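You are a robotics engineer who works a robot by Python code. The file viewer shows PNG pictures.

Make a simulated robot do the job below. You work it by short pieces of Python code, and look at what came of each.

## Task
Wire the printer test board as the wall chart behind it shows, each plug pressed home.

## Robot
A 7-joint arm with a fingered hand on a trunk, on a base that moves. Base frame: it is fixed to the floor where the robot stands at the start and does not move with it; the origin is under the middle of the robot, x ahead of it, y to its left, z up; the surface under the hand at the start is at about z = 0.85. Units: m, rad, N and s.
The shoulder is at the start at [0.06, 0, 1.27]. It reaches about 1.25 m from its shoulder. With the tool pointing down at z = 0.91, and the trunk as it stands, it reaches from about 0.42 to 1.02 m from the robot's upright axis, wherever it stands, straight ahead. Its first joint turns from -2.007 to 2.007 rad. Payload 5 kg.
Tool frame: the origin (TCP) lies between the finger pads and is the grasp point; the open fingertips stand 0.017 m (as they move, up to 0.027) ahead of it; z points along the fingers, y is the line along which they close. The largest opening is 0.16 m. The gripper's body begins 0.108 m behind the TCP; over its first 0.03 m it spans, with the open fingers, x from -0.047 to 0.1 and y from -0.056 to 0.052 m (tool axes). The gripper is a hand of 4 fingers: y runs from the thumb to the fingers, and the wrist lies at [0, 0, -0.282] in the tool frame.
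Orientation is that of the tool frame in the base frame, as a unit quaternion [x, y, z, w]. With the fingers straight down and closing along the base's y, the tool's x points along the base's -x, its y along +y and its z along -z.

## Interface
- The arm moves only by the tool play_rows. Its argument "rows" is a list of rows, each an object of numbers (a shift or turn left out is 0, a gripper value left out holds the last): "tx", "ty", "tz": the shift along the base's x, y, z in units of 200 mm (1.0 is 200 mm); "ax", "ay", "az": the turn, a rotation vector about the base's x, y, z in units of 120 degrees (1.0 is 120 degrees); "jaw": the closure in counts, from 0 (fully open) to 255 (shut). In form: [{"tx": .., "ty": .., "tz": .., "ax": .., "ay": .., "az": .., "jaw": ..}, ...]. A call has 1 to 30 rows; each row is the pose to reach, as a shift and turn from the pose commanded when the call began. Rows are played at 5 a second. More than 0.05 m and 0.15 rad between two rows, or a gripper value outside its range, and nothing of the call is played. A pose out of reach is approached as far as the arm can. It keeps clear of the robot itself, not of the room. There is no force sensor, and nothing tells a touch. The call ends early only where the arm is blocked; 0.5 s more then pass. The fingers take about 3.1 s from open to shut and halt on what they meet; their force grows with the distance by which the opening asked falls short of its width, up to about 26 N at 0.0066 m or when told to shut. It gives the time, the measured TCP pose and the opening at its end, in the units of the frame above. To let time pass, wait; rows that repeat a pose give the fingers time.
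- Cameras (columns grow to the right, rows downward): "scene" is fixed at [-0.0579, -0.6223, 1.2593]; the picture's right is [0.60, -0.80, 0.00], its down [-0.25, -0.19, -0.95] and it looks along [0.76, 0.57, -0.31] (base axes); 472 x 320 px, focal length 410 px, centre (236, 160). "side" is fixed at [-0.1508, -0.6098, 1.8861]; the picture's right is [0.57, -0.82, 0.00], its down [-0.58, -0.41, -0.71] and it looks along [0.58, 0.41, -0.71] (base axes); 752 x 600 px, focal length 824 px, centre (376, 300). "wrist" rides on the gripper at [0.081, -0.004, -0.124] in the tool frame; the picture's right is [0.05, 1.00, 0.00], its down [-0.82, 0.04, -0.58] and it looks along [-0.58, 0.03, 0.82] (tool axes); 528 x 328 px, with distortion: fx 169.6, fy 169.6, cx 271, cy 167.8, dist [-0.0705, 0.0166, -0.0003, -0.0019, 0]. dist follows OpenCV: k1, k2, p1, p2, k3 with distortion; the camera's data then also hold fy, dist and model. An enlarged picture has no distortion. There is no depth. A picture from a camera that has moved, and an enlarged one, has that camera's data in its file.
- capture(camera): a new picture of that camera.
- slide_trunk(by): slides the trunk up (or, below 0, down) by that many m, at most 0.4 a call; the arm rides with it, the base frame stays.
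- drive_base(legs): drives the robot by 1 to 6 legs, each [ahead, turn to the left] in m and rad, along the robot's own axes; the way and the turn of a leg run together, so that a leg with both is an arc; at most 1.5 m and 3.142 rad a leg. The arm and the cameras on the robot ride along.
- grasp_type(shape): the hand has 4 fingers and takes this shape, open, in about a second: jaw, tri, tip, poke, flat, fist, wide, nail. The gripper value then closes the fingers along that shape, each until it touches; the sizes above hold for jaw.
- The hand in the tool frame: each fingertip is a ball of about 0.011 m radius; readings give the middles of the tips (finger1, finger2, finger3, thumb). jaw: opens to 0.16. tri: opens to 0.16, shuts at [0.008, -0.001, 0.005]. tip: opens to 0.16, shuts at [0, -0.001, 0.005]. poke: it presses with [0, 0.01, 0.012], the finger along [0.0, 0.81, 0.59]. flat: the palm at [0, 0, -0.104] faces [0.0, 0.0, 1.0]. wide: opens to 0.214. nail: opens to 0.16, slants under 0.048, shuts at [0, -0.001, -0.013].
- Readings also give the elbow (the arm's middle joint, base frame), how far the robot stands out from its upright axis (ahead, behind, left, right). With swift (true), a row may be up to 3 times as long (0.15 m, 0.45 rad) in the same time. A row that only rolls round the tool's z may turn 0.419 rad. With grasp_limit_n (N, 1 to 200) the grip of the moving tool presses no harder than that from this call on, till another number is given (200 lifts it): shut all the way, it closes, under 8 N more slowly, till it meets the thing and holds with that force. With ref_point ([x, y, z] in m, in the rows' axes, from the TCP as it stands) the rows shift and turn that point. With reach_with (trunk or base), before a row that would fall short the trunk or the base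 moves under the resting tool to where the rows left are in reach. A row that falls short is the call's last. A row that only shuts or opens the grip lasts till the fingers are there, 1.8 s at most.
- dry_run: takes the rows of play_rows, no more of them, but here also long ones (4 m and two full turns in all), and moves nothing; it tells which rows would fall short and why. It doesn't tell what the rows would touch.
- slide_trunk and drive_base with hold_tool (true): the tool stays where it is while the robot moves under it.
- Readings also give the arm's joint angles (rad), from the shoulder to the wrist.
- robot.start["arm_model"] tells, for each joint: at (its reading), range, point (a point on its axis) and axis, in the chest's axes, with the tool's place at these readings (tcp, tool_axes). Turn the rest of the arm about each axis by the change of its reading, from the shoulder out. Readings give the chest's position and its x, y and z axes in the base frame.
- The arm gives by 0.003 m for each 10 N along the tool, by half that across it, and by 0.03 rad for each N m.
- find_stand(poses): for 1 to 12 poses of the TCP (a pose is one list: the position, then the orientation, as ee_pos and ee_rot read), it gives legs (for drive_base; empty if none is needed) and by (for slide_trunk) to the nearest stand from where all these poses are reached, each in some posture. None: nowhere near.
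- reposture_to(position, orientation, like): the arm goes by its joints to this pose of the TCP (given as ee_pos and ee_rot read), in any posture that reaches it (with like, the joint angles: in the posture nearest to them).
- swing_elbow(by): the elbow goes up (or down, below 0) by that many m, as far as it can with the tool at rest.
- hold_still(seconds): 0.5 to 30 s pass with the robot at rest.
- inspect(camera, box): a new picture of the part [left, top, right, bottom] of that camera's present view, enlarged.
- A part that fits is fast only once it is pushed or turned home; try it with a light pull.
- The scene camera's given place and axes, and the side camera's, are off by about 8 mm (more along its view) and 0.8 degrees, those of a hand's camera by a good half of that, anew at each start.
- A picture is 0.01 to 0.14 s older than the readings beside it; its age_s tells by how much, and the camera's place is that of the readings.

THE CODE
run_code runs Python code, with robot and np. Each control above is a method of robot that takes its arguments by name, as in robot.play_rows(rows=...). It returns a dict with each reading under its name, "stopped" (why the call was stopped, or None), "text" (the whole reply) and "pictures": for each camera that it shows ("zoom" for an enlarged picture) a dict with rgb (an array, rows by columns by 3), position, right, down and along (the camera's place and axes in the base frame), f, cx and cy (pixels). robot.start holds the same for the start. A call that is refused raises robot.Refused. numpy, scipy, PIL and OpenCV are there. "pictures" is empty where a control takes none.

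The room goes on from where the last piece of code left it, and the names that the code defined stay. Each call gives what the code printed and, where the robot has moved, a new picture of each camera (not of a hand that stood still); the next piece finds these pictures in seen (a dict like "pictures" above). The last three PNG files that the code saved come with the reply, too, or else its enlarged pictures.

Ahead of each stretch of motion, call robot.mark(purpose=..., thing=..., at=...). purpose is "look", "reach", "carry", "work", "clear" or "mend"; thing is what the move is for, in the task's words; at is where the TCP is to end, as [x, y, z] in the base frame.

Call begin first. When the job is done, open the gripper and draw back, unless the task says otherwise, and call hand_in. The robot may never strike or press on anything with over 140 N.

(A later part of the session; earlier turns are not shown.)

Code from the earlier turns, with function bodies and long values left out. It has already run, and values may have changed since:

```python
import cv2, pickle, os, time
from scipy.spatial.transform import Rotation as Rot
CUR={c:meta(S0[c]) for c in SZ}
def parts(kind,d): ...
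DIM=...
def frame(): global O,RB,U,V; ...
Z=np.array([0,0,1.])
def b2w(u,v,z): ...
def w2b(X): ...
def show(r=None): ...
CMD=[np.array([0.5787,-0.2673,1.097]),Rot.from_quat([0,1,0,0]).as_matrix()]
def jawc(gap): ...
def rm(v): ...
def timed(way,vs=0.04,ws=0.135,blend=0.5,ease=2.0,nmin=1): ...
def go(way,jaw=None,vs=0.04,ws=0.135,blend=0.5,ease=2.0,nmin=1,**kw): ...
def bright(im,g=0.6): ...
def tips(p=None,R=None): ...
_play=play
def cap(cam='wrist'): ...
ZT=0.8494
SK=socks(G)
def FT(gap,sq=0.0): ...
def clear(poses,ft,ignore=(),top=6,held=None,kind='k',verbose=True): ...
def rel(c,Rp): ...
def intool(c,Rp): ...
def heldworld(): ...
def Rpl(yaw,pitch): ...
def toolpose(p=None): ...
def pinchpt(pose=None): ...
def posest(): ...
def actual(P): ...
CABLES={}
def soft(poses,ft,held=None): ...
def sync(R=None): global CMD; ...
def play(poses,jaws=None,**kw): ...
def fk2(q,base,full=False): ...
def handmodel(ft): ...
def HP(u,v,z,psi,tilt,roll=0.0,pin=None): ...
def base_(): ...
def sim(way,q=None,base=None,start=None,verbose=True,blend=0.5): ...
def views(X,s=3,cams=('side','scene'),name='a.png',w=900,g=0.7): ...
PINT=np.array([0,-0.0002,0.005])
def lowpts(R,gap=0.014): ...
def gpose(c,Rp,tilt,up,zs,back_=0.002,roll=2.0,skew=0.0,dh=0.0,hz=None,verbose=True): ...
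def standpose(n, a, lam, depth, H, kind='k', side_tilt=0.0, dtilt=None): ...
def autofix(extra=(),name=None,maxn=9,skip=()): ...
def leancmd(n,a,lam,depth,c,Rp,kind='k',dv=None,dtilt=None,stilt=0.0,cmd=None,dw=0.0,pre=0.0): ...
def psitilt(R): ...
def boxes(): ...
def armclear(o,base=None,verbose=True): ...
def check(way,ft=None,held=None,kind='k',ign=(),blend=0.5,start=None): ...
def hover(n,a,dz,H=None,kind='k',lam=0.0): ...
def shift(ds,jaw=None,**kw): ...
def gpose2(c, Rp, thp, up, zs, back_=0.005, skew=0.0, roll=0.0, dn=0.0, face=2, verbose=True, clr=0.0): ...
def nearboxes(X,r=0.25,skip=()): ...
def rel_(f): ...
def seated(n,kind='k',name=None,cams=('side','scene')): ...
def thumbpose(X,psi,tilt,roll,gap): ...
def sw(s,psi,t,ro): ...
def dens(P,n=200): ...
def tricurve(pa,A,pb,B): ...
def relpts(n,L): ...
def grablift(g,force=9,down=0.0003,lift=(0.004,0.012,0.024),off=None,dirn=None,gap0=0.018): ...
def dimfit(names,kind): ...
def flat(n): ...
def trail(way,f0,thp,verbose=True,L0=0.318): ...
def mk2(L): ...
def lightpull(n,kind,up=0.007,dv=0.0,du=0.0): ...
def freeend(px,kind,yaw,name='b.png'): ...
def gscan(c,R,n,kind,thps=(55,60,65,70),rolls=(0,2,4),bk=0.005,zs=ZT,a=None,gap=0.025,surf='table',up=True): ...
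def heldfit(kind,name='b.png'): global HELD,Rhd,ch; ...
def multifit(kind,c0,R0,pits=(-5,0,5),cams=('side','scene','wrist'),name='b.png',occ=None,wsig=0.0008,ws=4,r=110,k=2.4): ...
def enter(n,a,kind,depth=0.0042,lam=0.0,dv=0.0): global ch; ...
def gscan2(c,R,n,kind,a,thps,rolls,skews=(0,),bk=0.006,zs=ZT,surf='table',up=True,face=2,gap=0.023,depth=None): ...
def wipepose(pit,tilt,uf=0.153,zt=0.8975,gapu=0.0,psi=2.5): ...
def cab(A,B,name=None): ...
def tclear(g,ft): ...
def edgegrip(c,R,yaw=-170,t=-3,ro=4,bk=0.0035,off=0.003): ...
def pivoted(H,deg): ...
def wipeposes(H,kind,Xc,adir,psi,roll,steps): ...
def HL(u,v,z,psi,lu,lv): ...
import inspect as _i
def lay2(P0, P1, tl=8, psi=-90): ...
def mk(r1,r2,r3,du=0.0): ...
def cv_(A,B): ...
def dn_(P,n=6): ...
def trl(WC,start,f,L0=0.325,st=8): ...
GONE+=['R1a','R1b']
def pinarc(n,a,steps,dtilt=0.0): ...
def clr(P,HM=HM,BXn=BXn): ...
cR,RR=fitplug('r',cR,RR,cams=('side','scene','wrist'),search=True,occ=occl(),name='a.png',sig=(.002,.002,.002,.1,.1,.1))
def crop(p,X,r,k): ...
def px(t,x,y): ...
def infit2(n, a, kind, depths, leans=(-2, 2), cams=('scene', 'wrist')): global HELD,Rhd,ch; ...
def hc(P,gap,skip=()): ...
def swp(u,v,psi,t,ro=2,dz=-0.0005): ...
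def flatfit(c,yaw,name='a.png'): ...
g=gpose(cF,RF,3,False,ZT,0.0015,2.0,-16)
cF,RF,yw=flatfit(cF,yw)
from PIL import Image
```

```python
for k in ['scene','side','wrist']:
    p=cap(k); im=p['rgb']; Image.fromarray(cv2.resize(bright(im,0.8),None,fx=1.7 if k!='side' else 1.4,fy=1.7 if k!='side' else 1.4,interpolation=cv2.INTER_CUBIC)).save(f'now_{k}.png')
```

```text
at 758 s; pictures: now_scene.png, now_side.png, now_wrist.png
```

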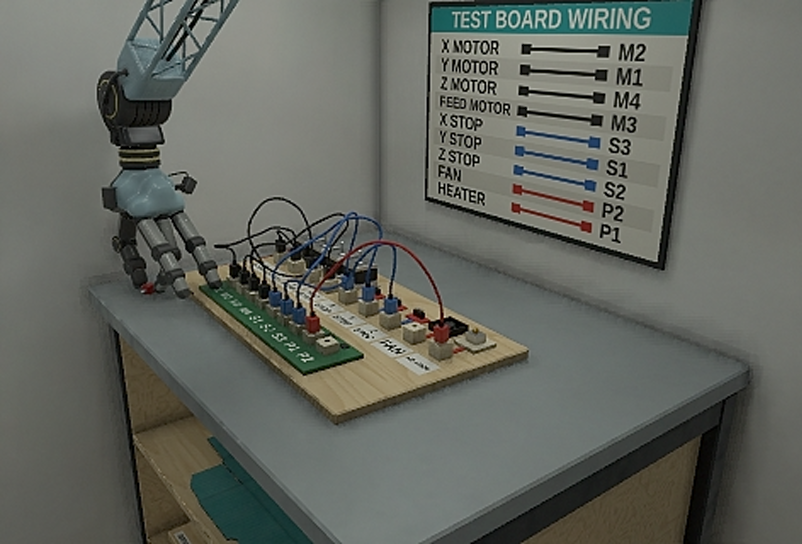

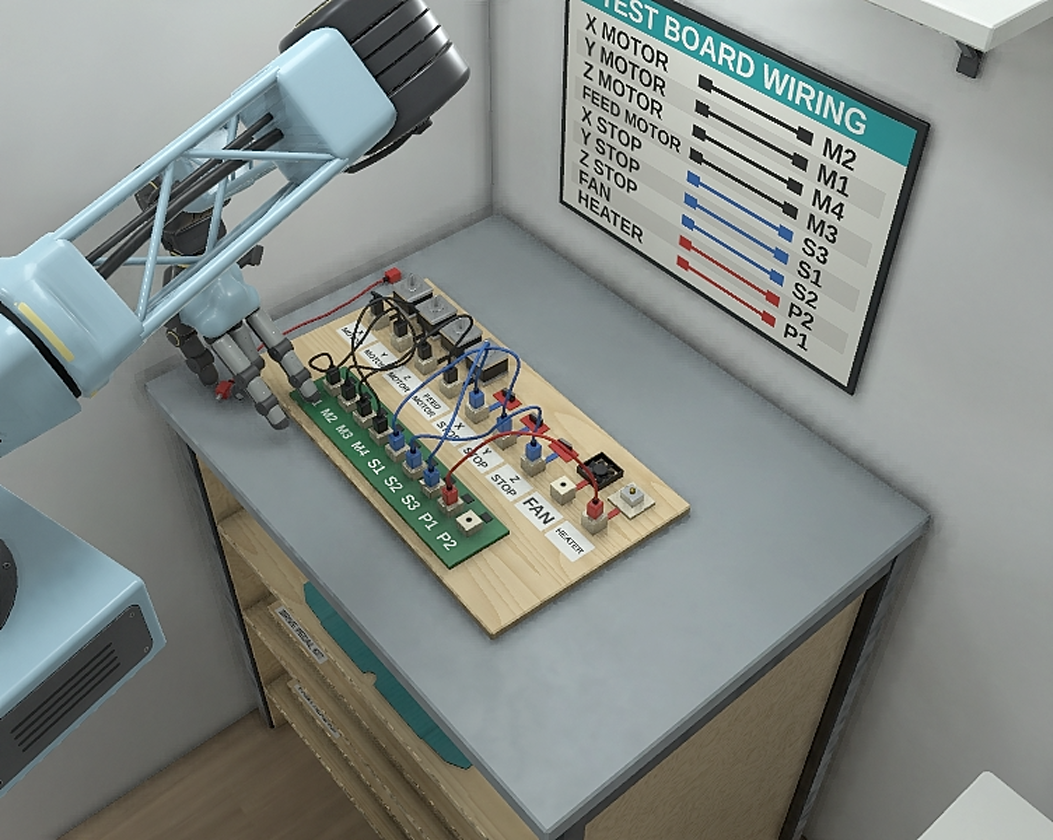

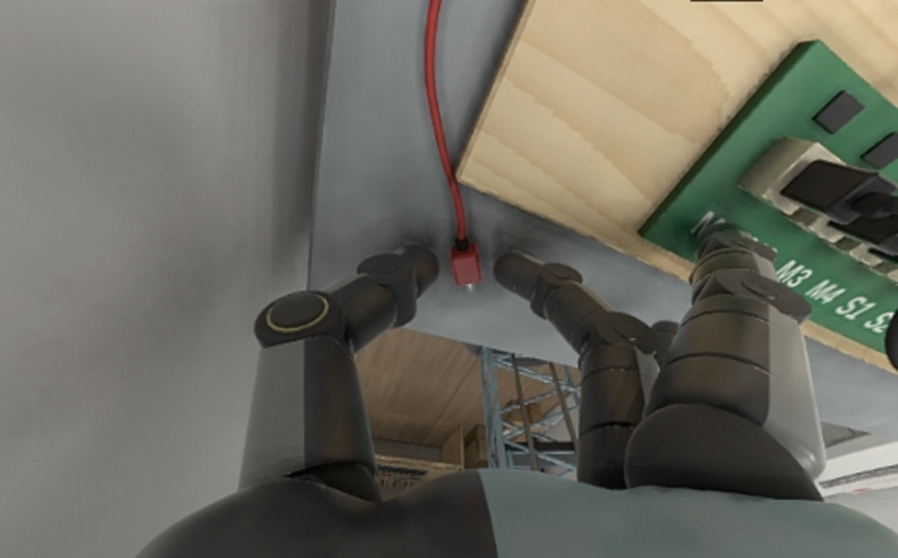

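```python
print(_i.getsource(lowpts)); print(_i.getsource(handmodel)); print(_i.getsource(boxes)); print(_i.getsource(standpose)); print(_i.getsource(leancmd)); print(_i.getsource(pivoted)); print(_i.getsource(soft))
print(w2b(g[0]+g[1]@PINT),psitilt(g[1]),PINT)
g2=gpose(cF,RF,3,False,ZT,back_=0.001,roll=2,skew=-14); print(w2b(g2[0]+g2[1]@PINT),psitilt(g2[1]))
print(posest()@RB*1e3)
```

```text
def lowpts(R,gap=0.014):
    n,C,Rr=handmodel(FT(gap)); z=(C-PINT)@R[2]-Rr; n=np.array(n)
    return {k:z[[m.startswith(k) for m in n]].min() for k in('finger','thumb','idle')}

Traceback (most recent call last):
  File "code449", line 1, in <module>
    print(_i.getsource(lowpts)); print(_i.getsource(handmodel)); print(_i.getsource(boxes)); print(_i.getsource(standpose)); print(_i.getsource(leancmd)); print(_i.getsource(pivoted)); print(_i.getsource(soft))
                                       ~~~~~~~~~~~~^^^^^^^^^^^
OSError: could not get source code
at 758 s; pictures: none, as the robot has not moved
```

```python
print(w2b(g[0]+g[1]@PINT),psitilt(g[1]),PINT)
g2=gpose(cF,RF,3,False,ZT,back_=0.001,roll=2,skew=-14); print(w2b(g2[0]+g2[1]@PINT),psitilt(g2[1]))
print(posest()@RB*1e3)
```

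```text
[-0.1045  0.245   0.8637] (np.float64(19.71264167947868), np.float64(-2.99817081067142), np.float64(2.0)) [ 0.     -0.0002  0.005 ]
  pinch 14.3 mm over surface, 7.4 over plug axis; lowest {'finger': np.float64(0.0), 'thumb': np.float64(0.0), 'idle': np.float64(24.7)} thetap 3
[-0.1046  0.2456  0.8637] (np.float64(19.99721526835341), np.float64(-2.99817081067142), np.float64(2.0))
[ 0.6169 -1.4231  1.2909]
at 758 s; pictures: none, as the robot has not moved
```

```python
g=g2
robot.mark(purpose='reach',thing='first plug of the FAN lead',at=g[0].tolist())
d=Z-0.4*U
grablift(g,force=5.5,lift=(0.004,0.012,0.024),dirn=d)
GONE+=['R2a'] if isinstance(GONE,list) else []
print(GONE)
views(pinchpt(),4,cams=('side','scene','wrist'),w=700)
```

```text
off [ 0.6 -1.4  1.3]
  at grasp rel. plan [-0.4  0.6  0.3] in tool [-0.2 -0.7 -0.3]
t 760.4 stop None pos [0.5183, 0.3269, 0.8919] rot [0.999, 0.021, -0.026, 0.014] gap 0.0166
 tips [[0.0297, 0.1, 0.0028], [-0.0004, 0.0166, 0.0049], [-0.0307, 0.0968, 0.0038], [0.0002, -0.0188, 0.0028]]
 q [0.131, 1.311, 0.935, 1.819, 1.772, -0.935, -0.098] elbow [0.4807, -0.0289, 1.4517]
['K1a', 'K1b', 'K2b', 'K2a', 'K3a', 'K3b', 'K4a', 'K4b', 'B1a', 'B1b', 'B2a', 'B2b', 'B3a', 'B3b', 'R1a', 'R1b', 'R2a']
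at 760 s; pictures: scene, wrist, side, a.png
```

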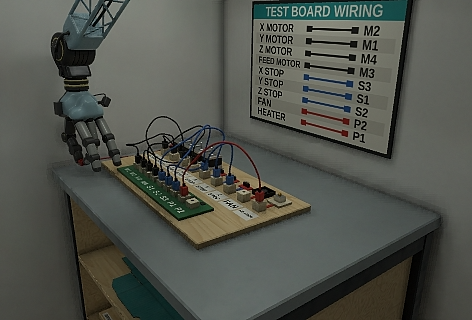

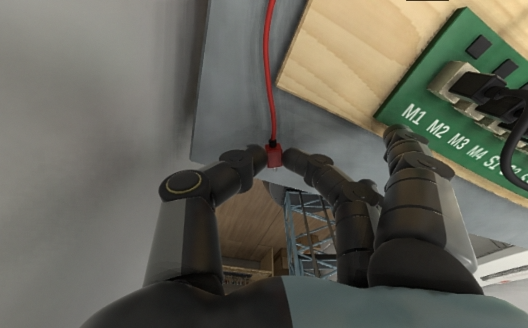

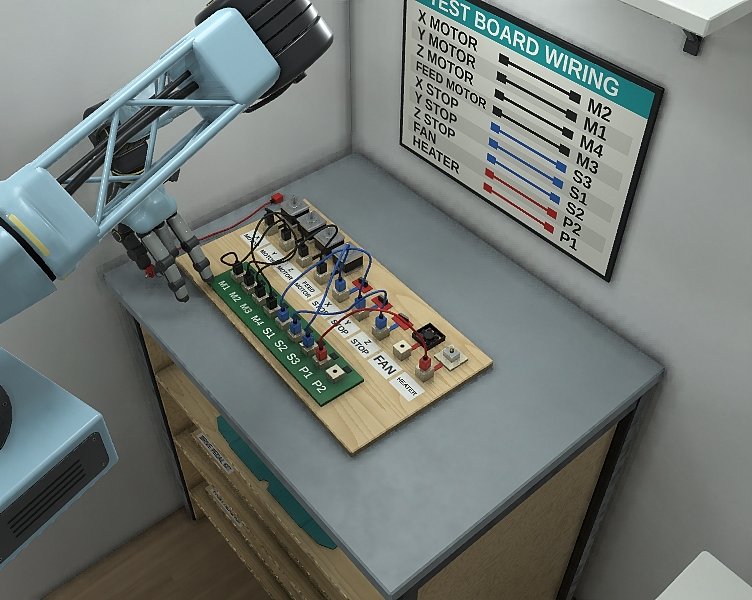

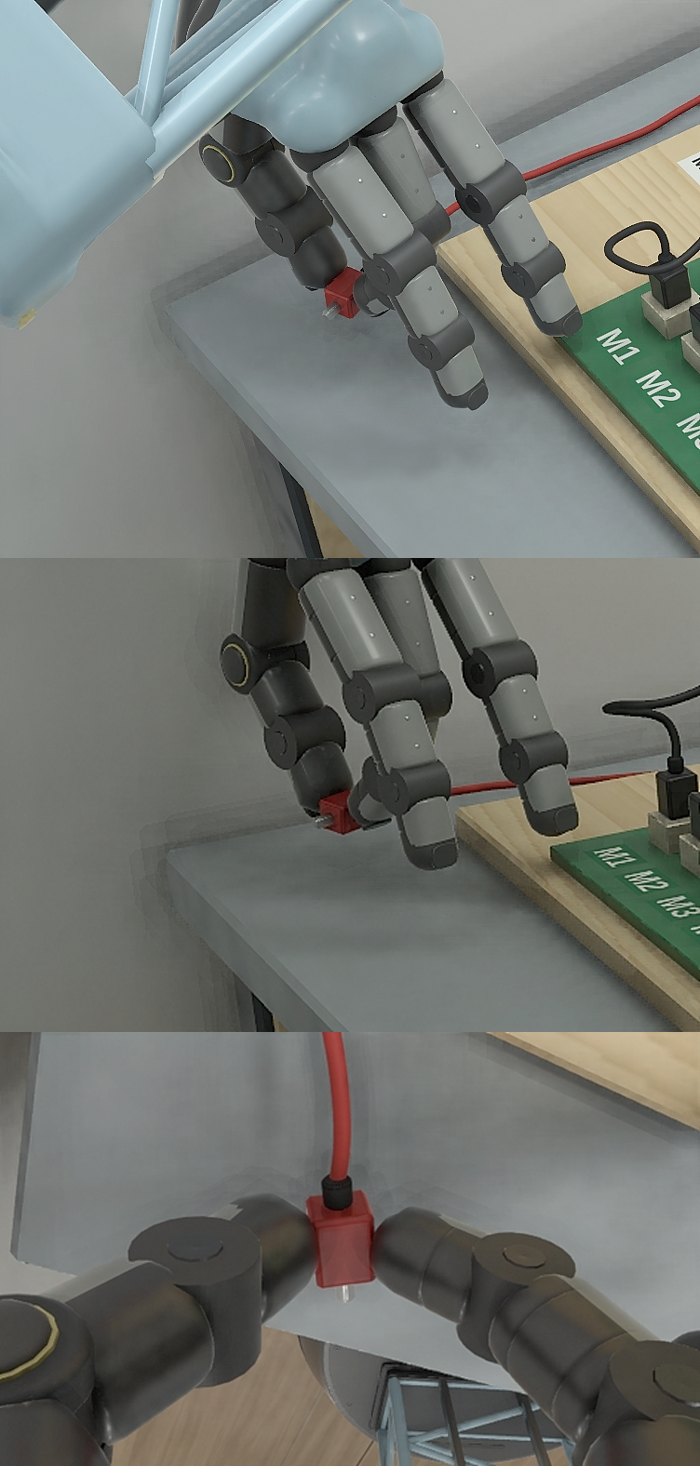

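```python
cap()
p_,R_=toolpose()
c0=cF+(CMD[0]-g[0]); R0=Rpl(200,0)
HELD=intool(c0,R0); heldfit('r'); show()
print(HELD[0]*1e3,HELD[1].round(2))
```

```text
scores [np.float64(0.408)]
uvz [-0.1166  0.2467  0.8793] yaw(board),pitch,roll [-152.2   -3.4   -4.6] low 0.8714 wcam [ 0.3 -0.3 -0.5] sd [0.19 0.25 0.24] [0.9 0.9 0.5] [(67, 0.73), (42, 0.74), (102, 0.52)] 13s
uvz [-0.1166  0.2466  0.8793] yaw(board),pitch,roll [-152.3   -3.3   -4.7] low 0.8714 wcam [ 0.3 -0.3 -1.3] sd [0.22 0.28 0.27] [1.  1.  0.5] [(67, 0.73), (42, 0.74), (102, 0.61)] 2s
  finger, thumb in plug frame [ 2.6 17.   9.3] [ -3.  -18.    7.9]
t 760.4 stop None pos [0.5183, 0.3269, 0.8919] rot [0.999, 0.021, -0.026, 0.014] gap 0.0166
 tips [[0.0297, 0.1, 0.0028], [-0.0004, 0.0166, 0.0049], [-0.0307, 0.0968, 0.0038], [0.0002, -0.0188, 0.0028]]
 q [0.131, 1.311, 0.935, 1.819, 1.772, -0.935, -0.098] elbow [0.4807, -0.0289, 1.4517]
[-0.352  -1.463  12.4537] [[-0.99  0.14  0.01]
 [ 0.14  0.99  0.1 ]
 [ 0.    0.1  -0.99]]
at 760 s; pictures: b.png
```

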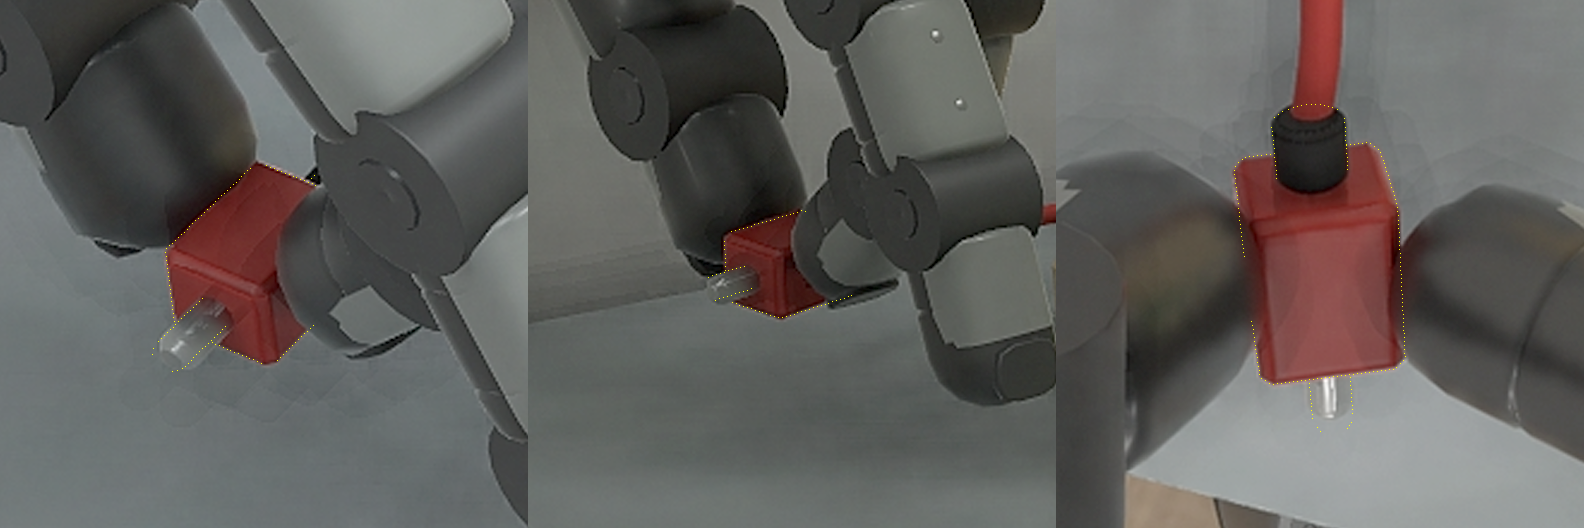

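```python
import linecache
ks=[k for k in linecache.cache if k.startswith('code')]
print(len(ks),ks[-5:])
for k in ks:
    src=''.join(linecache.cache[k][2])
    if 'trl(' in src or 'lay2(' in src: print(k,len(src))
```

```text
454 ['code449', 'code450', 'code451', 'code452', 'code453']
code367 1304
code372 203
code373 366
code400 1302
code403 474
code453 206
at 760 s; pictures: none, as the robot has not moved
```

```python
np.set_printoptions(suppress=True,linewidth=170)
print(w2b(pinchpt()), np.round(psitilt(CMD[1]),1))
print(np.array([w2b(x) for x in CABLES['R1'][::4]]).round(3))
def mk(tl,ro):
    return [HP(-0.118,0.254,0.95,14,-4,2,PINT),HP(-0.10,0.266,1.07,2,-8,1,PINT),HP(-0.095,0.262,1.18,-22,-10,0,PINT),HP(-0.128,0.215,1.228,-62,-12,0,PINT),HP(-0.13,0.08,1.228,-90,tl*0.6,ro,PINT),HP(-0.115,-0.20,1.225,-92,tl*0.7,ro,PINT),
       HP(-0.06,-0.35,1.21,-94,tl*0.8,ro,PINT),HP(-0.045,-0.335,1.165,-96,tl*0.8,ro,PINT),HP(-0.045,-0.245,1.09,-102,tl,ro,PINT),HP(-0.035,-0.185,1.0,-108,tl,ro,PINT),HP(-0.008,-0.156,0.935,-112,tl,ro,PINT),HP(-0.001,-0.147,0.914,-112,tl,ro,PINT)]
for tl,ro in [(-30,0),(-30,-4),(-30,4)]:
    WC=mk(tl,ro); print(tl,ro,check(WC,FT(0.012,0.7),held=HELD,kind='r',ign=[('','lyingR2')])); o2=sim(WC,verbose=False); print(o2[::10,:7].round(2))
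```

```text
[-0.1147  0.2465  0.8872] [20. -3.  2.]
[[ 0.    -0.108  0.912]
 [ 0.001 -0.109  0.931]
 [ 0.006 -0.113  0.949]
 [ 0.015 -0.12   0.968]
 [ 0.028 -0.133  0.986]
 [ 0.043 -0.148  0.999]
 [ 0.06  -0.163  1.008]
 [ 0.077 -0.18   1.001]
 [ 0.092 -0.195  0.989]
 [ 0.105 -0.21   0.97 ]
 [ 0.112 -0.218  0.95 ]
 [ 0.116 -0.223  0.931]]
  clearance mm: thumbPIP/leftwall 4.0@32, wrist/leftwall 6.3@21, thumbprox/leftwall 6.5@30, thumbmid/leftwall 7.0@30, HELD/sockP2 10.9@225, fingernail/sockP2 13.5@225 of 226
  cables: []
  sim end [0.9  1.01 0.51 2.22 2.21 0.12 1.  ] err 0.0000 margin j1 0.11 maxstep 0.08 elbow Vt -0.42..0.09
  arm clearance mm: wristj/leftwall 14@6, elbow/shelf 123@0, wristj/board 238@72 of 73
  dry 37 rows: every row is in reach
-30 0 (0.004, 0.0143, True)
[[ 0.14  1.29  0.96  1.83  1.81 -0.95 -0.08]
 [ 0.26  1.09  1.18  1.78  2.17 -1.12  0.08]
 [ 0.42  0.84  1.25  1.91  2.4  -0.98  0.63]
 [ 0.85  0.58  1.35  2.25  2.58 -0.64  1.02]
 [ 1.5   0.66  1.57  2.42  2.58 -0.67  0.79]
 [ 1.83  0.88  1.52  2.28  2.5  -0.9   0.45]
 [ 1.66  1.01  1.24  2.27  2.36 -0.64  0.56]
 [ 1.02  0.97  0.61  2.27  2.17  0.03  0.99]]
  clearance mm: thumbPIP/leftwall 4.0@32, wrist/leftwall 6.3@21, thumbprox/leftwall 6.5@30, thumbmid/leftwall 7.0@30, HELD/sockP2 10.7@225, fingernail/sockP2 12.2@225 of 226
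  cables: []
  sim end [0.78 0.97 0.38 2.26 2.29 0.27 0.94] err 0.0000 margin j1 0.06 maxstep 0.11 elbow Vt -0.42..0.09
  arm clearance mm: wristj/leftwall 14@6, elbow/shelf 123@0, wristj/board 237@72 of 73
  dry 37 rows: every row is in reach
-30 -4 (0.004, 0.0143, True)
[[ 0.14  1.29  0.96  1.83  1.81 -0.95 -0.08]
 [ 0.26  1.09  1.18  1.78  2.17 -1.12  0.08]
 [ 0.42  0.84  1.25  1.91  2.4  -0.98  0.63]
 [ 0.85  0.54  1.35  2.28  2.55 -0.59  1.04]
 [ 1.54  0.63  1.6   2.46  2.54 -0.59  0.81]
 [ 1.87  0.88  1.55  2.32  2.46 -0.83  0.45]
 [ 1.68  0.99  1.24  2.31  2.29 -0.57  0.58]
 [ 0.89  0.91  0.46  2.31  2.22  0.2   0.96]]
  clearance mm: thumbPIP/leftwall 4.0@32, wrist/leftwall 6.3@21, thumbprox/leftwall 6.5@30, thumbmid/leftwall 7.0@30, HELD/sockP2 11.1@225, thumbnail/sockP2 14.4@225 of 226
  cables: []
  sim end [ 1.02  1.09  0.65  2.18  2.2  -0.05  0.98] err 0.0000 margin j1 0.15 maxstep 0.07 elbow Vt -0.42..0.09
  arm clearance mm: wristj/leftwall 14@6, elbow/shelf 123@0, wristj/board 237@72 of 73
  dry 37 rows: every row is in reach
-30 4 (0.004, 0.0143, True)
[[ 0.14  1.29  0.96  1.83  1.81 -0.95 -0.08]
 [ 0.26  1.09  1.18  1.78  2.17 -1.12  0.08]
 [ 0.42  0.84  1.25  1.91  2.4  -0.98  0.63]
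 [ 0.84  0.62  1.34  2.22  2.61 -0.69  1.  ]
 [ 1.46  0.69  1.54  2.38  2.62 -0.74  0.77]
 [ 1.78  0.88  1.49  2.24  2.54 -0.96  0.45]
 [ 1.64  1.02  1.24  2.23  2.41 -0.72  0.55]
 [ 1.13  1.05  0.74  2.23  2.2  -0.13  0.95]]
at 760 s; pictures: scene, wrist, side
```

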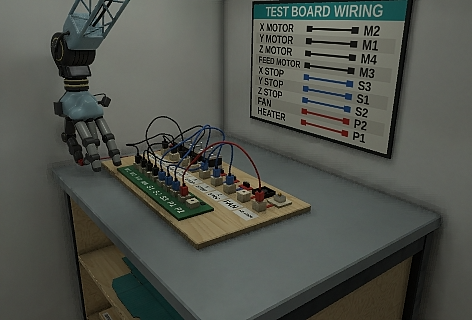

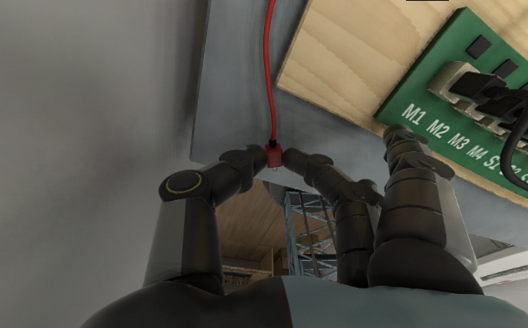

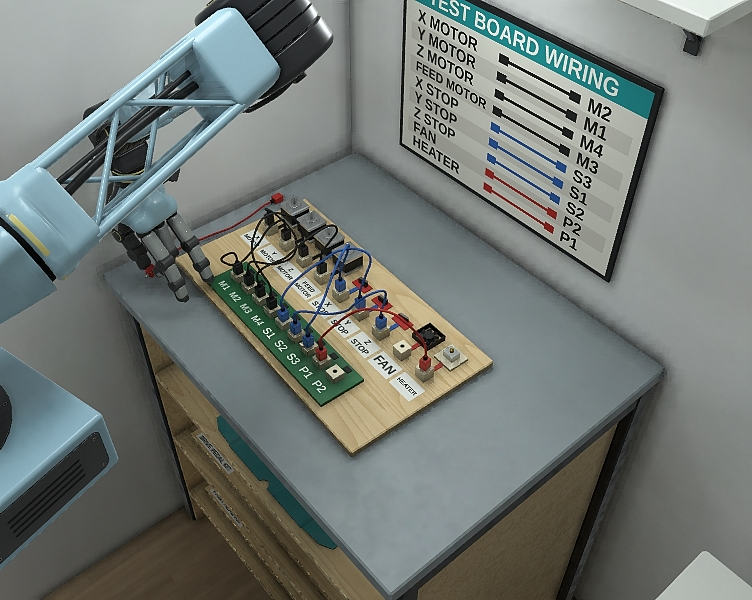

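```python
tl,ro=-30,0
WC=[HP(-0.119,0.246,0.95,14,-3,0,PINT),HP(-0.11,0.25,1.07,2,-5,-3,PINT),HP(-0.11,0.25,1.185,-20,-7,-3,PINT),HP(-0.13,0.235,1.232,-52,-8,-1,PINT),HP(-0.135,0.12,1.232,-88,-10,0,PINT),HP(-0.12,-0.20,1.228,-92,-12,1,PINT),
       HP(-0.06,-0.345,1.212,-94,-16,1,PINT),HP(-0.045,-0.33,1.165,-96,-18,1,PINT),HP(-0.045,-0.245,1.09,-102,-26,0,PINT),HP(-0.035,-0.185,1.0,-108,-32,0,PINT),HP(-0.008,-0.156,0.94,-112,-34,0,PINT),HP(-0.001,-0.147,0.918,-112,-34,0,PINT)]
print(check(WC,FT(0.012,0.7),held=HELD,kind='r',ign=[('','lyingR2')])); o2=sim(WC,verbose=False); print(o2[::8,:7].round(2))
print([ (b[0],w2b(b[1]).round(2),b[3].round(2)) for b in boxes() if b[3].max()>0.1])
```

```text
clearance mm: HELD/stubP1 14.8@225, HELD/sockP2 14.9@225, fingernail/plugP1 15.1@225, wrist/leftwall 15.7@0, HELD/plugP1 16.7@225, fingernail/sockP2 17.4@225 of 226
  cables: []
  sim end [1.01 1.06 0.58 2.23 2.18 0.11 0.95] err 0.0000 margin j4 0.17 maxstep 0.07 elbow Vt -0.40..0.08
  arm clearance mm: wristj/leftwall 28@0, elbow/shelf 122@0, wristj/board 232@72 of 73
  dry 37 rows: every row is in reach
(0.0148, 0.0282, True)
[[ 0.15  1.28  0.96  1.84  1.79 -0.94 -0.07]
 [ 0.28  1.1   1.15  1.9   2.04 -1.    0.07]
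 [ 0.38  0.89  1.26  1.91  2.28 -1.03  0.45]
 [ 0.48  0.7   1.26  2.02  2.44 -0.91  0.9 ]
 [ 0.86  0.51  1.35  2.26  2.58 -0.72  1.09]
 [ 1.39  0.54  1.55  2.39  2.59 -0.74  0.86]
 [ 1.73  0.7   1.55  2.35  2.5  -0.86  0.6 ]
 [ 1.71  0.88  1.34  2.2   2.41 -0.87  0.47]
 [ 1.47  0.98  1.05  2.32  2.24 -0.4   0.76]
 [ 1.01  1.06  0.58  2.23  2.18  0.11  0.95]]
[('table', array([ 0.13, -0.06,  0.42]), array([0.3 , 0.4 , 0.42])), ('backwall', array([ 0.63, -0.41,  1.5 ]), array([0.17, 1.25, 1.5 ])), ('chart', array([ 0.46, -0.05,  1.17]), array([0.03, 0.26, 0.23])), ('leftwall', array([-0.4 ,  0.56,  1.5 ]), array([1.15, 0.23, 1.5 ])), ('board', array([ 0.08, -0.  ,  0.83]), array([0.14, 0.27, 0.03])), ('pcb', array([-0.01,  0.  ,  0.84]), array([0.04, 0.18, 0.03])), ('shelf', array([ 0.32, -0.05,  1.62]), array([0.14, 0.45, 0.14])), ('bracketL', array([0.38, 0.26, 1.42]), array([0.08, 0.1 , 0.07]))]
at 760 s; pictures: scene, wrist, side
```

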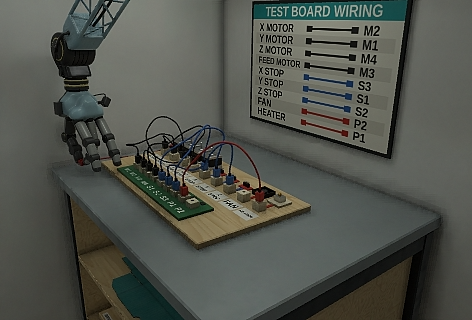

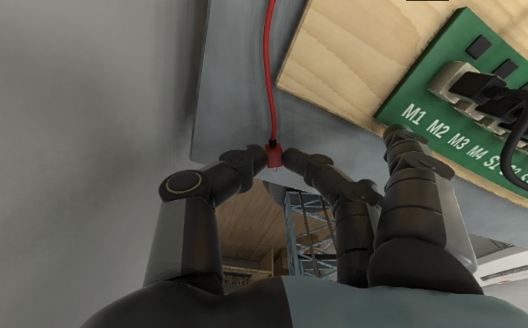

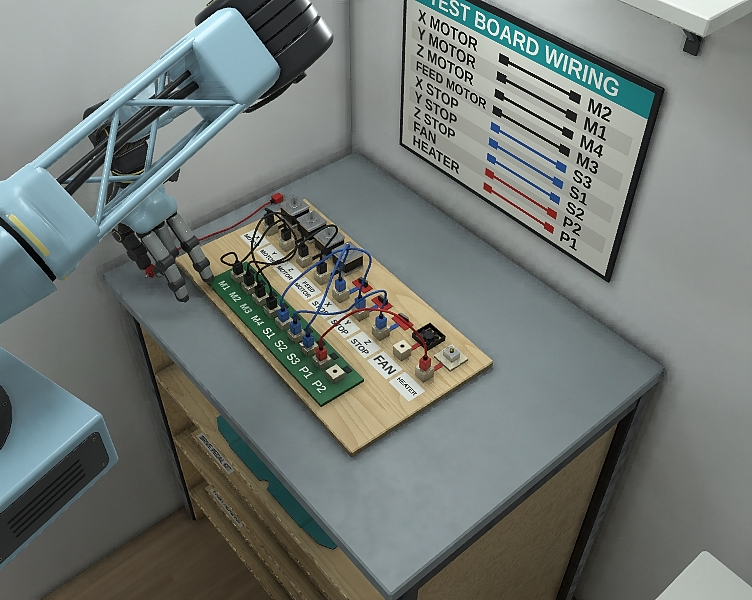

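```python
GONE+=['R2b']
psA=timed([tuple(CMD)]+WC[:7],0.04,0.135,0.5,3.0); psB=timed(WC[6:],0.036,0.13,0.5,2.0); print(len(psA),len(psB)); assert len(psA)<=30
robot.mark(purpose='carry',thing='red plug to P2',at=WC[-1][0].tolist())
rA=_play(psA,255,grasp_limit_n=5.5)
if not rA['stopped']: rB=play(psB)
show(); views(b2w(-0.02,-0.27,0.89),2.0)
```

```text
31 13
Traceback (most recent call last):
  File "code457", line 2, in <module>
    psA=timed([tuple(CMD)]+WC[:7],0.04,0.135,0.5,3.0); psB=timed(WC[6:],0.036,0.13,0.5,2.0); print(len(psA),len(psB)); assert len(psA)<=30
                                                                                                                              ^^^^^^^^^^^^
AssertionError
at 760 s; pictures: none, as the robot has not moved
```

```python
psA=timed([tuple(CMD)]+WC[:7],0.042,0.138,0.5,3.0); print(len(psA),len(psB)); assert len(psA)<=30
robot.mark(purpose='carry',thing='red plug to P2',at=WC[-1][0].tolist())
rA=_play(psA,255,grasp_limit_n=5.5)
if not rA['stopped']: rB=play(psB)
show(); views(b2w(-0.02,-0.27,0.89),2.0)
```

```text
30 13
t 770.4 stop None pos [0.5067, -0.0865, 0.9227] rot [-0.409, 0.864, 0.123, 0.266] gap 0.0158
 tips [[0.0297, 0.1, 0.0028], [0.0007, 0.0148, 0.005], [-0.0307, 0.0968, 0.0038], [-0.0003, -0.0188, 0.004]]
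 q [1.007, 1.058, 0.581, 2.234, 2.199, 0.117, 0.929] elbow [0.2542, -0.3703, 1.5638]
at 771 s; pictures: scene, wrist, side, a.png
```

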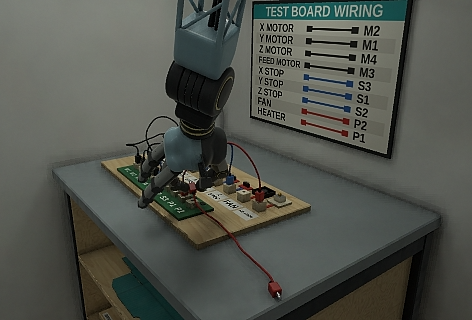

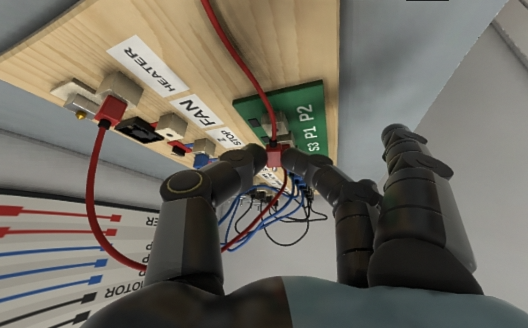

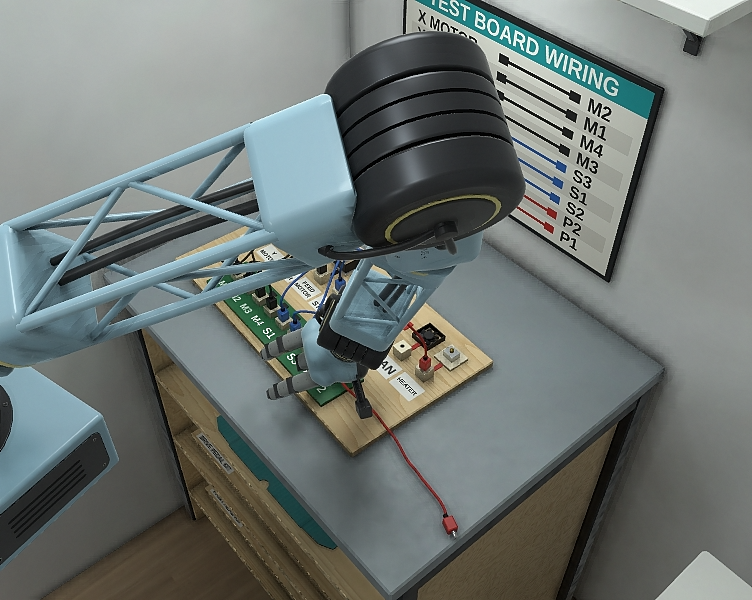

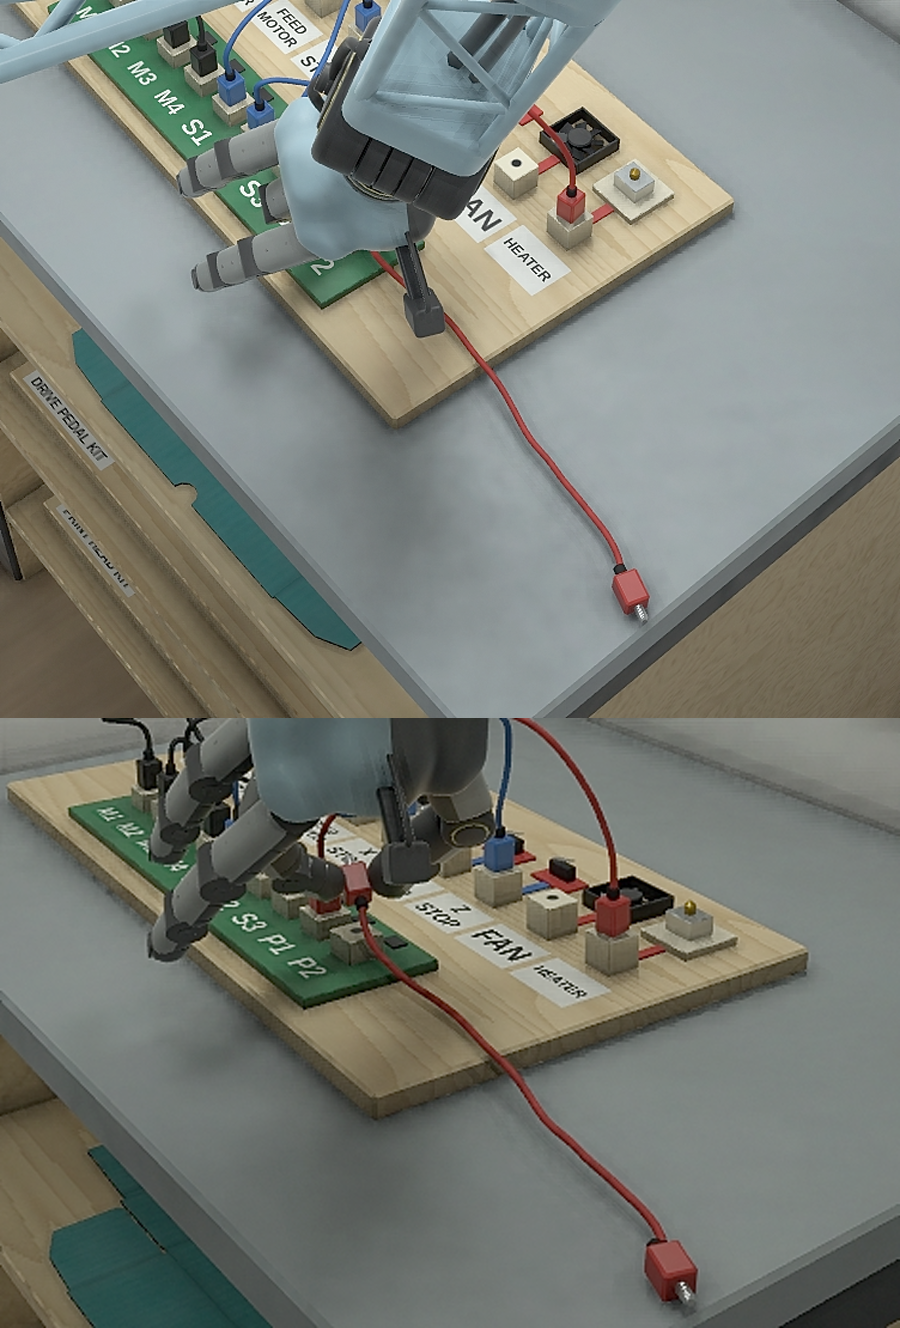

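```python
cF,RF=freeend((450,524),'r',-105,name='b.png')
autofix(maxn=4,skip=('P2',)); c0,R0=heldworld(); ch,Rhd=multifit('r',c0,R0,(-15,-7,0,7),cams=('scene','wrist'),name='a.png',ws=6,r=120,k=2.6); rel(ch,Rhd); HELD=intool(ch,Rhd); print('thetap',np.degrees(np.arcsin(HELD[1][2,0])),HELD[1][:,0]); print(w2b(SK['P2']),w2b(pinchpt(toolpose())))
```

```text
uvz [-0.026  -0.4427  0.8561] yaw(board),pitch,roll [-107.     4.9    0.6] low 0.8485 wcam [0. 0. 0.] sd [0.18 0.1  0.2 ] [1.1 1.1 0.6] [(139, 0.24), (99, 0.87)] 1s
  roll0 0 0.42
uvz [-0.0255 -0.4437  0.8564] yaw(board),pitch,roll [-113.6   -0.    87.7] low 0.8488 wcam [0. 0. 0.] sd [0.24 0.14 0.3 ] [1.  0.5 1.4] [(133, 0.32), (96, 0.42)] 2s
  roll0 90 0.407
uvz [-0.026  -0.4427  0.8561] yaw(board),pitch,roll [-106.9    5.1    0.8] low 0.8484 wcam [0. 0. 0.] sd [0.18 0.1  0.2 ] [1.1 1.1 0.5] [(139, 0.25), (102, 0.87)] 2s
  wrist fix [-0.84 -0.55 -0.6 ] [ 0.06 -0.11  0.02] {'FAN': 0.01}
  uvz [ 0.0008 -0.1422  0.9128] ypr [ 78.3 -39.4  -6. ] [(61, 0.74), (170, 0.64)] [144, 153, 139, 128] wcam [-0.4  0.2 -0.2]
  finger, thumb in plug frame [ 1.2 16.7  8. ] [ -2.2 -16.7   9.5]
thetap -5.869096024930785 [-0.9857  0.1338 -0.1023]
[-0.     -0.1437  0.8856] [-0.0026 -0.1473  0.9191]
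at 771 s; pictures: b.png, a.png
```

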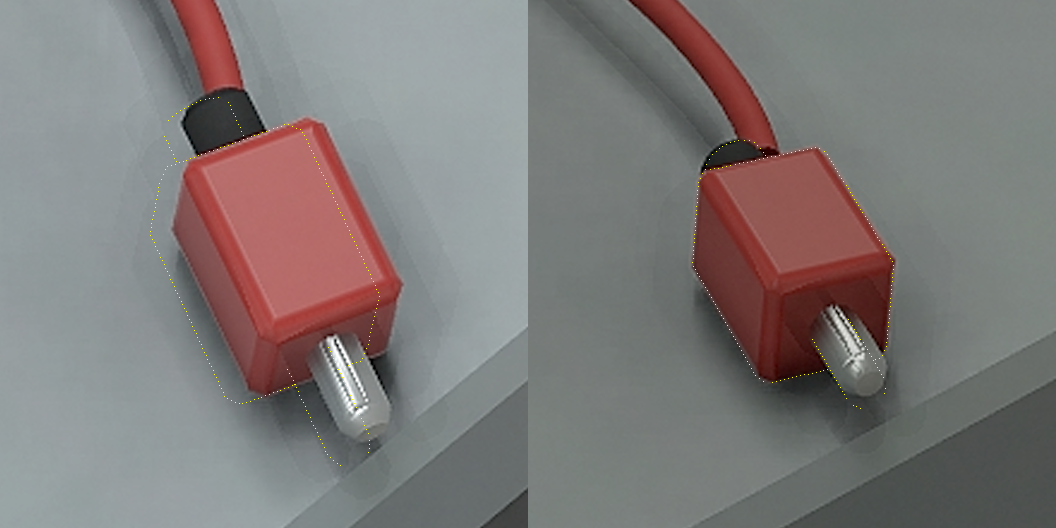

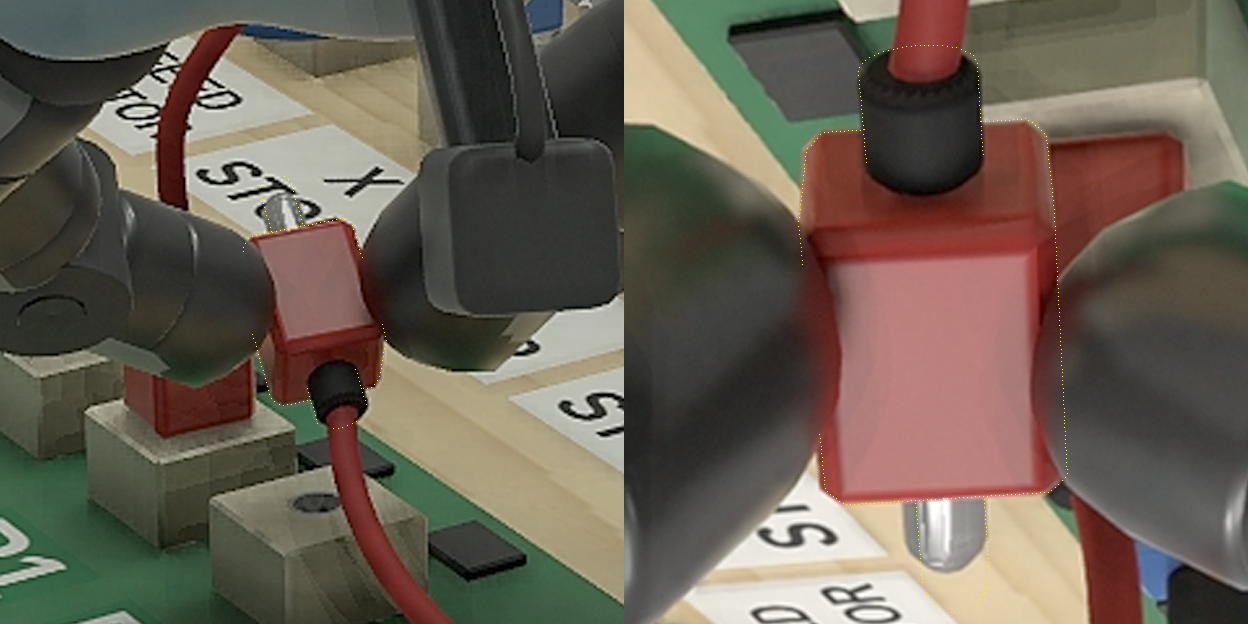

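```python
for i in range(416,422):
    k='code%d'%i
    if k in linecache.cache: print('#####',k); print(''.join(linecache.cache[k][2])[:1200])
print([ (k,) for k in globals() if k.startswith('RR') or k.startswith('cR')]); print(w2b(cR),Rot.from_matrix(RB.T@RR).as_euler('ZYX',degrees=True).round(1))
print(DIM['r'],[P.min(0).round(4).tolist()+P.max(0).round(4).tolist() for P in parts('r',DIM['r'])])
```

```text
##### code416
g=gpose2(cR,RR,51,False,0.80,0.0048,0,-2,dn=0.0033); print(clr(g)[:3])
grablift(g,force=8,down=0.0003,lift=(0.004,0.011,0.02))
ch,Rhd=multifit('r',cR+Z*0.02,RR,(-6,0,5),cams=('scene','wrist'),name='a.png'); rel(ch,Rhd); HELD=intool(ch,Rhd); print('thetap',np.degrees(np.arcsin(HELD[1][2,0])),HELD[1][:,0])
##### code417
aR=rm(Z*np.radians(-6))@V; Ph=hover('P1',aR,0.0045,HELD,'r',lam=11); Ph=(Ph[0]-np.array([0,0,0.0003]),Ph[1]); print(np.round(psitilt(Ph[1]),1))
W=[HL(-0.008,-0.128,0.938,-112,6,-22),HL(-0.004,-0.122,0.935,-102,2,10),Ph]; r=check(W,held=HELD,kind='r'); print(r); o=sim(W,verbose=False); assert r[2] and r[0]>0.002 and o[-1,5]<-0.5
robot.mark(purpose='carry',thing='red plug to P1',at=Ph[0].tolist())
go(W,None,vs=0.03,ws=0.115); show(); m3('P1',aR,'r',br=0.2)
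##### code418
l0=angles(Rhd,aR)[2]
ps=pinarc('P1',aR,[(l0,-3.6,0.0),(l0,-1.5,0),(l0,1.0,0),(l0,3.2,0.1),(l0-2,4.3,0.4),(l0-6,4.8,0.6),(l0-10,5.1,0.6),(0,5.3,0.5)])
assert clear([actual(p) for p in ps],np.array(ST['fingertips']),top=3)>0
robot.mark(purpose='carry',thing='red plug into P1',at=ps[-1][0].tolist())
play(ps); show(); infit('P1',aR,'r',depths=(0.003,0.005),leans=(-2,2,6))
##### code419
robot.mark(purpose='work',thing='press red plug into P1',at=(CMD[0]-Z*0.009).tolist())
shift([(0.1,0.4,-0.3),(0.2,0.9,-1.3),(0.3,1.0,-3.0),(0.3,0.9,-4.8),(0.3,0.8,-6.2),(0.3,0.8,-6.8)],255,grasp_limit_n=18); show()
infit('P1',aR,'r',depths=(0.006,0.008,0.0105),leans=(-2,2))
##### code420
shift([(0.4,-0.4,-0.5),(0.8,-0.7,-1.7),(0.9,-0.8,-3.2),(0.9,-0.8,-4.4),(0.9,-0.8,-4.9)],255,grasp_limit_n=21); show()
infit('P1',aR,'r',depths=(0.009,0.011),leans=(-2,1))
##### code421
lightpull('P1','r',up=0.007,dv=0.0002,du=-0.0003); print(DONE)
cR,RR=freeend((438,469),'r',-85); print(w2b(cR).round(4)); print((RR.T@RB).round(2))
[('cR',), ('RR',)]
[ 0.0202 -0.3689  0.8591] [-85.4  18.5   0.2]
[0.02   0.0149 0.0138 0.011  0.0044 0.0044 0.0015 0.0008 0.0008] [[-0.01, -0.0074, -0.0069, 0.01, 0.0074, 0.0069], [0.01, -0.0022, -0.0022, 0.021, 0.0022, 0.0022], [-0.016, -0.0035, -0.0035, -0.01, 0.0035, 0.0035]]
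at 771 s; pictures: none, as the robot has not moved
```

```python
def near(c,r=0.3): return [b for b in boxes() if np.linalg.norm(np.maximum(np.abs((c-b[1])@b[2])-b[3],0))<r and not b[0].startswith('lying')]
BXn=near(SK['P2']); HM=[handmodel(FT(0.018)),handmodel(FT(0.013))]
Rt=Rpl(74,0); ct=SK['P2']+Z*0.0069+Rt[:,0]*0.002
for thp in (45,50,55,60):
    for dn in (0.0025,0.0035):
        g=gpose2(ct,Rt,thp,False,0.80,0.0048,-4,0,dn=dn,verbose=False); print(thp,dn,np.round(psitilt(g[1])),['%s %.1f'%(w[1],w[0]*1e3) for w in clr(g,HM,BXn)[:5]])
g=gpose2(ct,Rt,52,False,0.80,0.0048,-4,0,dn=0.0034); H=(g[1].T@(ct-g[0]),g[1].T@Rt)
for da in (-10,-25,-40,-50):
  for lam in (12,):
    a_=rm(Z*np.radians(da))@V; Ph=hover('P2',a_,0.004,H,'r',lam=lam); Pe=hover('P2',a_,-0.0113,pivoted(H,lam),'r')
    print(da,np.round(psitilt(Ph[1])),np.round(psitilt(Pe[1]))); clear([Ph,Pe],FT(0.0115,1),top=4); soft([Ph,Pe],FT(0.0115,1))
```

```text
45 0.0025 [-110.  -45.   -0.] ['thumb/sockP2 -0.8', 'thumb/sockP2 0.5', 'thumbnail/icP2 7.1', 'thumbnail/icP2 7.4', 'fingernail/sockP1 8.6']
45 0.0035 [-110.  -45.   -0.] ['thumb/sockP2 0.1', 'thumb/sockP2 1.3', 'thumbnail/icP2 8.0', 'thumbnail/icP2 8.4', 'fingernail/sockP1 9.1']
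50 0.0025 [-110.  -50.    0.] ['thumb/sockP2 -0.8', 'thumb/sockP2 0.5', 'thumbnail/icP2 7.3', 'thumbnail/icP2 7.5', 'fingernail/sockP1 8.8']
50 0.0035 [-110.  -50.    0.] ['thumb/sockP2 0.1', 'thumb/sockP2 1.3', 'thumbnail/icP2 8.3', 'thumbnail/icP2 8.5', 'fingernail/sockP1 9.3']
55 0.0025 [-110.  -55.    0.] ['thumb/sockP2 -0.9', 'thumb/sockP2 0.4', 'thumbnail/icP2 7.8', 'thumbnail/icP2 7.9', 'fingernail/sockP1 9.2']
55 0.0035 [-110.  -55.    0.] ['thumb/sockP2 0.0', 'thumb/sockP2 1.2', 'thumbnail/icP2 8.8', 'thumbnail/icP2 8.9', 'fingernail/sockP1 9.8']
60 0.0025 [-110.  -60.   -0.] ['thumb/sockP2 -1.0', 'thumb/sockP2 0.3', 'thumbnail/icP2 8.3', 'thumbnail/icP2 8.4', 'fingernail/sockP1 9.8']
60 0.0035 [-110.  -60.   -0.] ['thumb/sockP2 -0.1', 'thumb/sockP2 1.1', 'thumbnail/icP2 9.3', 'thumbnail/icP2 9.4', 'fingernail/sockP1 10.5']
  pinch 95.9 over surface, 3.4 off axis psi,tilt,roll [-110.  -52.    0.]
-10 [-101.   26.   -4.] [-100.   26.   -4.]
  clearance mm: fingernail/sockP2 2.1@1, finger/sockP2 2.9@1, thumb/sockP2 5.9@1, thumbnail/sockP2 12.4@1 of 2
  cables: ['B2 thumbPIP 6@1', 'R1 thumbprox 9@0']
-25 [-116.   26.   -4.] [-115.   26.   -4.]
  clearance mm: fingernail/sockP2 0.3@1, finger/sockP2 2.4@1, thumb/sockP2 5.7@1, fingerDIP/plugP1 7.8@1 of 2
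  cables: ['R1 thumbprox 3@0']
-40 [-131.   26.   -4.] [-130.   26.   -4.]
  clearance mm: fingernail/sockP2 -0.6@1, idle/pcb -0.0@1, fingerDIP/plugP1 1.0@1, finger/plugP1 1.5@1 of 2
  cables: ['B2 palm 7@1', 'B3 idlePIP 7@1', 'R1 thumbprox -4@0']
-50 [-141.   26.   -4.] [-140.   26.   -4.]
  clearance mm: finger/plugP1 -3.7@1, fingerDIP/stubP1 -1.6@1, fingerDIP/plugP1 -1.1@1, idle/pcb -0.5@1 of 2
  cables: ['B2 palm 0@1', 'B3 idle -3@1', 'R1 thumbprox -8@0']
at 771 s; pictures: none, as the robot has not moved
```

```python
def softd(poses,ft,cn='R1'):
    names,C,Rr=handmodel(ft); K=CABLES[cn]; out=[]
    for p,R in poses:
        D=np.linalg.norm((C@R.T+p)[:,None]-K[None],axis=-1); d=D.min(1)-Rr-0.002; j=d.argmin(); out.append('%s %.0f'%(names[j][:9],d[j]*1e3))
    return out
for ps_ in (-100,-112,-124):
    print(ps_,softd([HP(0,-0.144,0.915,ps_,t,-2,PINT) for t in (-30,-20,-10,0,10,18,26)],FT(0.0115,1)))
for thp in (58,62):
    g=gpose2(ct,Rt,thp,False,0.80,0.0048,-4,0,dn=0.0034); names,C,Rr=handmodel(FT(0.018)); X=C@g[1].T+g[0]
    print({n:(w2b(X[i])-[0,0,Rr[i]]).round(3).tolist() for i,n in enumerate(names) if n.startswith('cam')})
    print(['%s %.1f'%(w[1],w[0]*1e3) for w in clr(g,HM,BXn) if 'cam' in w[1]][:3])
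    o=sim([g])
print(sorted(set(names)))
```

```text
-100 ['thumbPIP 21', 'thumbprox 14', 'thumbprox 2', 'thumbprox -11', 'thumbprox -7', 'thumbprox 3', 'thumbprox 12']
-112 ['fingernai 20', 'thumbPIP 21', 'thumbprox 11', 'thumbprox -3', 'thumbprox -13', 'thumbprox -3', 'thumbprox 8']
-124 ['fingernai 17', 'finger 17', 'finger 18', 'thumbprox 5', 'thumbprox -9', 'thumbprox -9', 'thumbprox 2']
  pinch 95.9 over surface, 3.4 off axis psi,tilt,roll [-110.  -58.    0.]
{'camera': [-0.051, -0.296, 0.906]}
[]
  sim end [ 1.64  1.76  1.    2.11  2.   -0.33  0.52] err 0.0000 margin j1 0.31 maxstep 0.12 elbow Vt -0.47..-0.33
  pinch 95.9 over surface, 3.4 off axis psi,tilt,roll [-110.  -62.   -0.]
{'camera': [-0.051, -0.297, 0.895]}
['camera/table 15.9', 'camera/table 15.9']
  sim end [ 1.71  1.86  1.03  2.08  2.04 -0.41  0.41] err 0.0000 margin j1 0.24 maxstep 0.13 elbow Vt -0.47..-0.33
['camera', 'finger', 'fingerDIP', 'fingerPIP', 'fingermid', 'fingernail', 'fingerprox', 'idle', 'idleDIP', 'idlePIP', 'palm', 'thumb', 'thumbDIP', 'thumbPIP', 'thumbmid', 'thumbnail', 'thumbprox', 'wrist']
at 771 s; pictures: none, as the robot has not moved
```

```python
Rt=Rpl(76,0); ct=SK['P2']+Z*0.0069+Rt[:,0]*0.002; ah=Rt[:,0]
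Enow=ch+Rhd@np.array([-0.0095,0,-0.0066]); Et=ct+Rt@np.array([-0.0095,0,-0.0069])
d1=Et-Enow; print((d1@RB*1e3).round(1))
pc=pinchpt(CMD); pa=pinchpt(toolpose()); off=pa-pc; print((off@RB*1e3).round(1))
def P_(pin,psi,t,ro=0):
    R=HP(0,0,0,psi,t,ro,PINT)[1]; return pin-R@(CMD[1].T@(pc-CMD[0])),R
p1=pc+d1+Z*0.0006; p2=ct-ah*0.0045+Z*0.0042-off
print(((p2-p1)@np.c_[ah,np.cross(Z,ah),Z]*1e3).round(1))
psA=timed([tuple(CMD),P_(p1,-111,-35)],0.005,0.05,0.5,1.2)
psB=[P_(p1+(p2-p1)@np.outer(ah,ah)*fh+((p2-p1)-(p2-p1)@np.outer(ah,ah))*fz,-111+fz,t) for fh,fz,t in [(0.08,0.06,-35.5),(0.3,0.16,-37.5),(0.55,0.33,-41),(0.78,0.55,-45),(0.93,0.78,-49),(1,0.95,-52),(1,1,-53)]]
print(clear([actual(p) for p in psA+psB],FT(0.012,0.5),top=4)); o=sim([psA[-1],psB[-1]]); armclear(o); print(fk2(o[-1,:7],base_(),True)[2][3].round(3))
```

```text
[ -2.7  -5.6 -16.2]
[-1.7  0.3  0.9]
[ 7.6 -2.9 -6.9]
  clearance mm: thumb/sockP2 0.5@11, finger/sockP2 1.1@11, fingernail/sockP2 1.2@11, thumbnail/sockP2 6.9@6 of 12
0.0004951686595089499
  sim end [ 1.53  1.61  0.94  2.13  1.98 -0.22  0.65] err 0.0000 margin j4 0.36 maxstep 0.11 elbow Vt -0.47..-0.32
  arm clearance mm: wristj/table 159@5, wristj/board 164@5, wristj/pcb 209@5 of 6
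[ 0.049 -0.496  1.306]
at 771 s; pictures: none, as the robot has not moved
```

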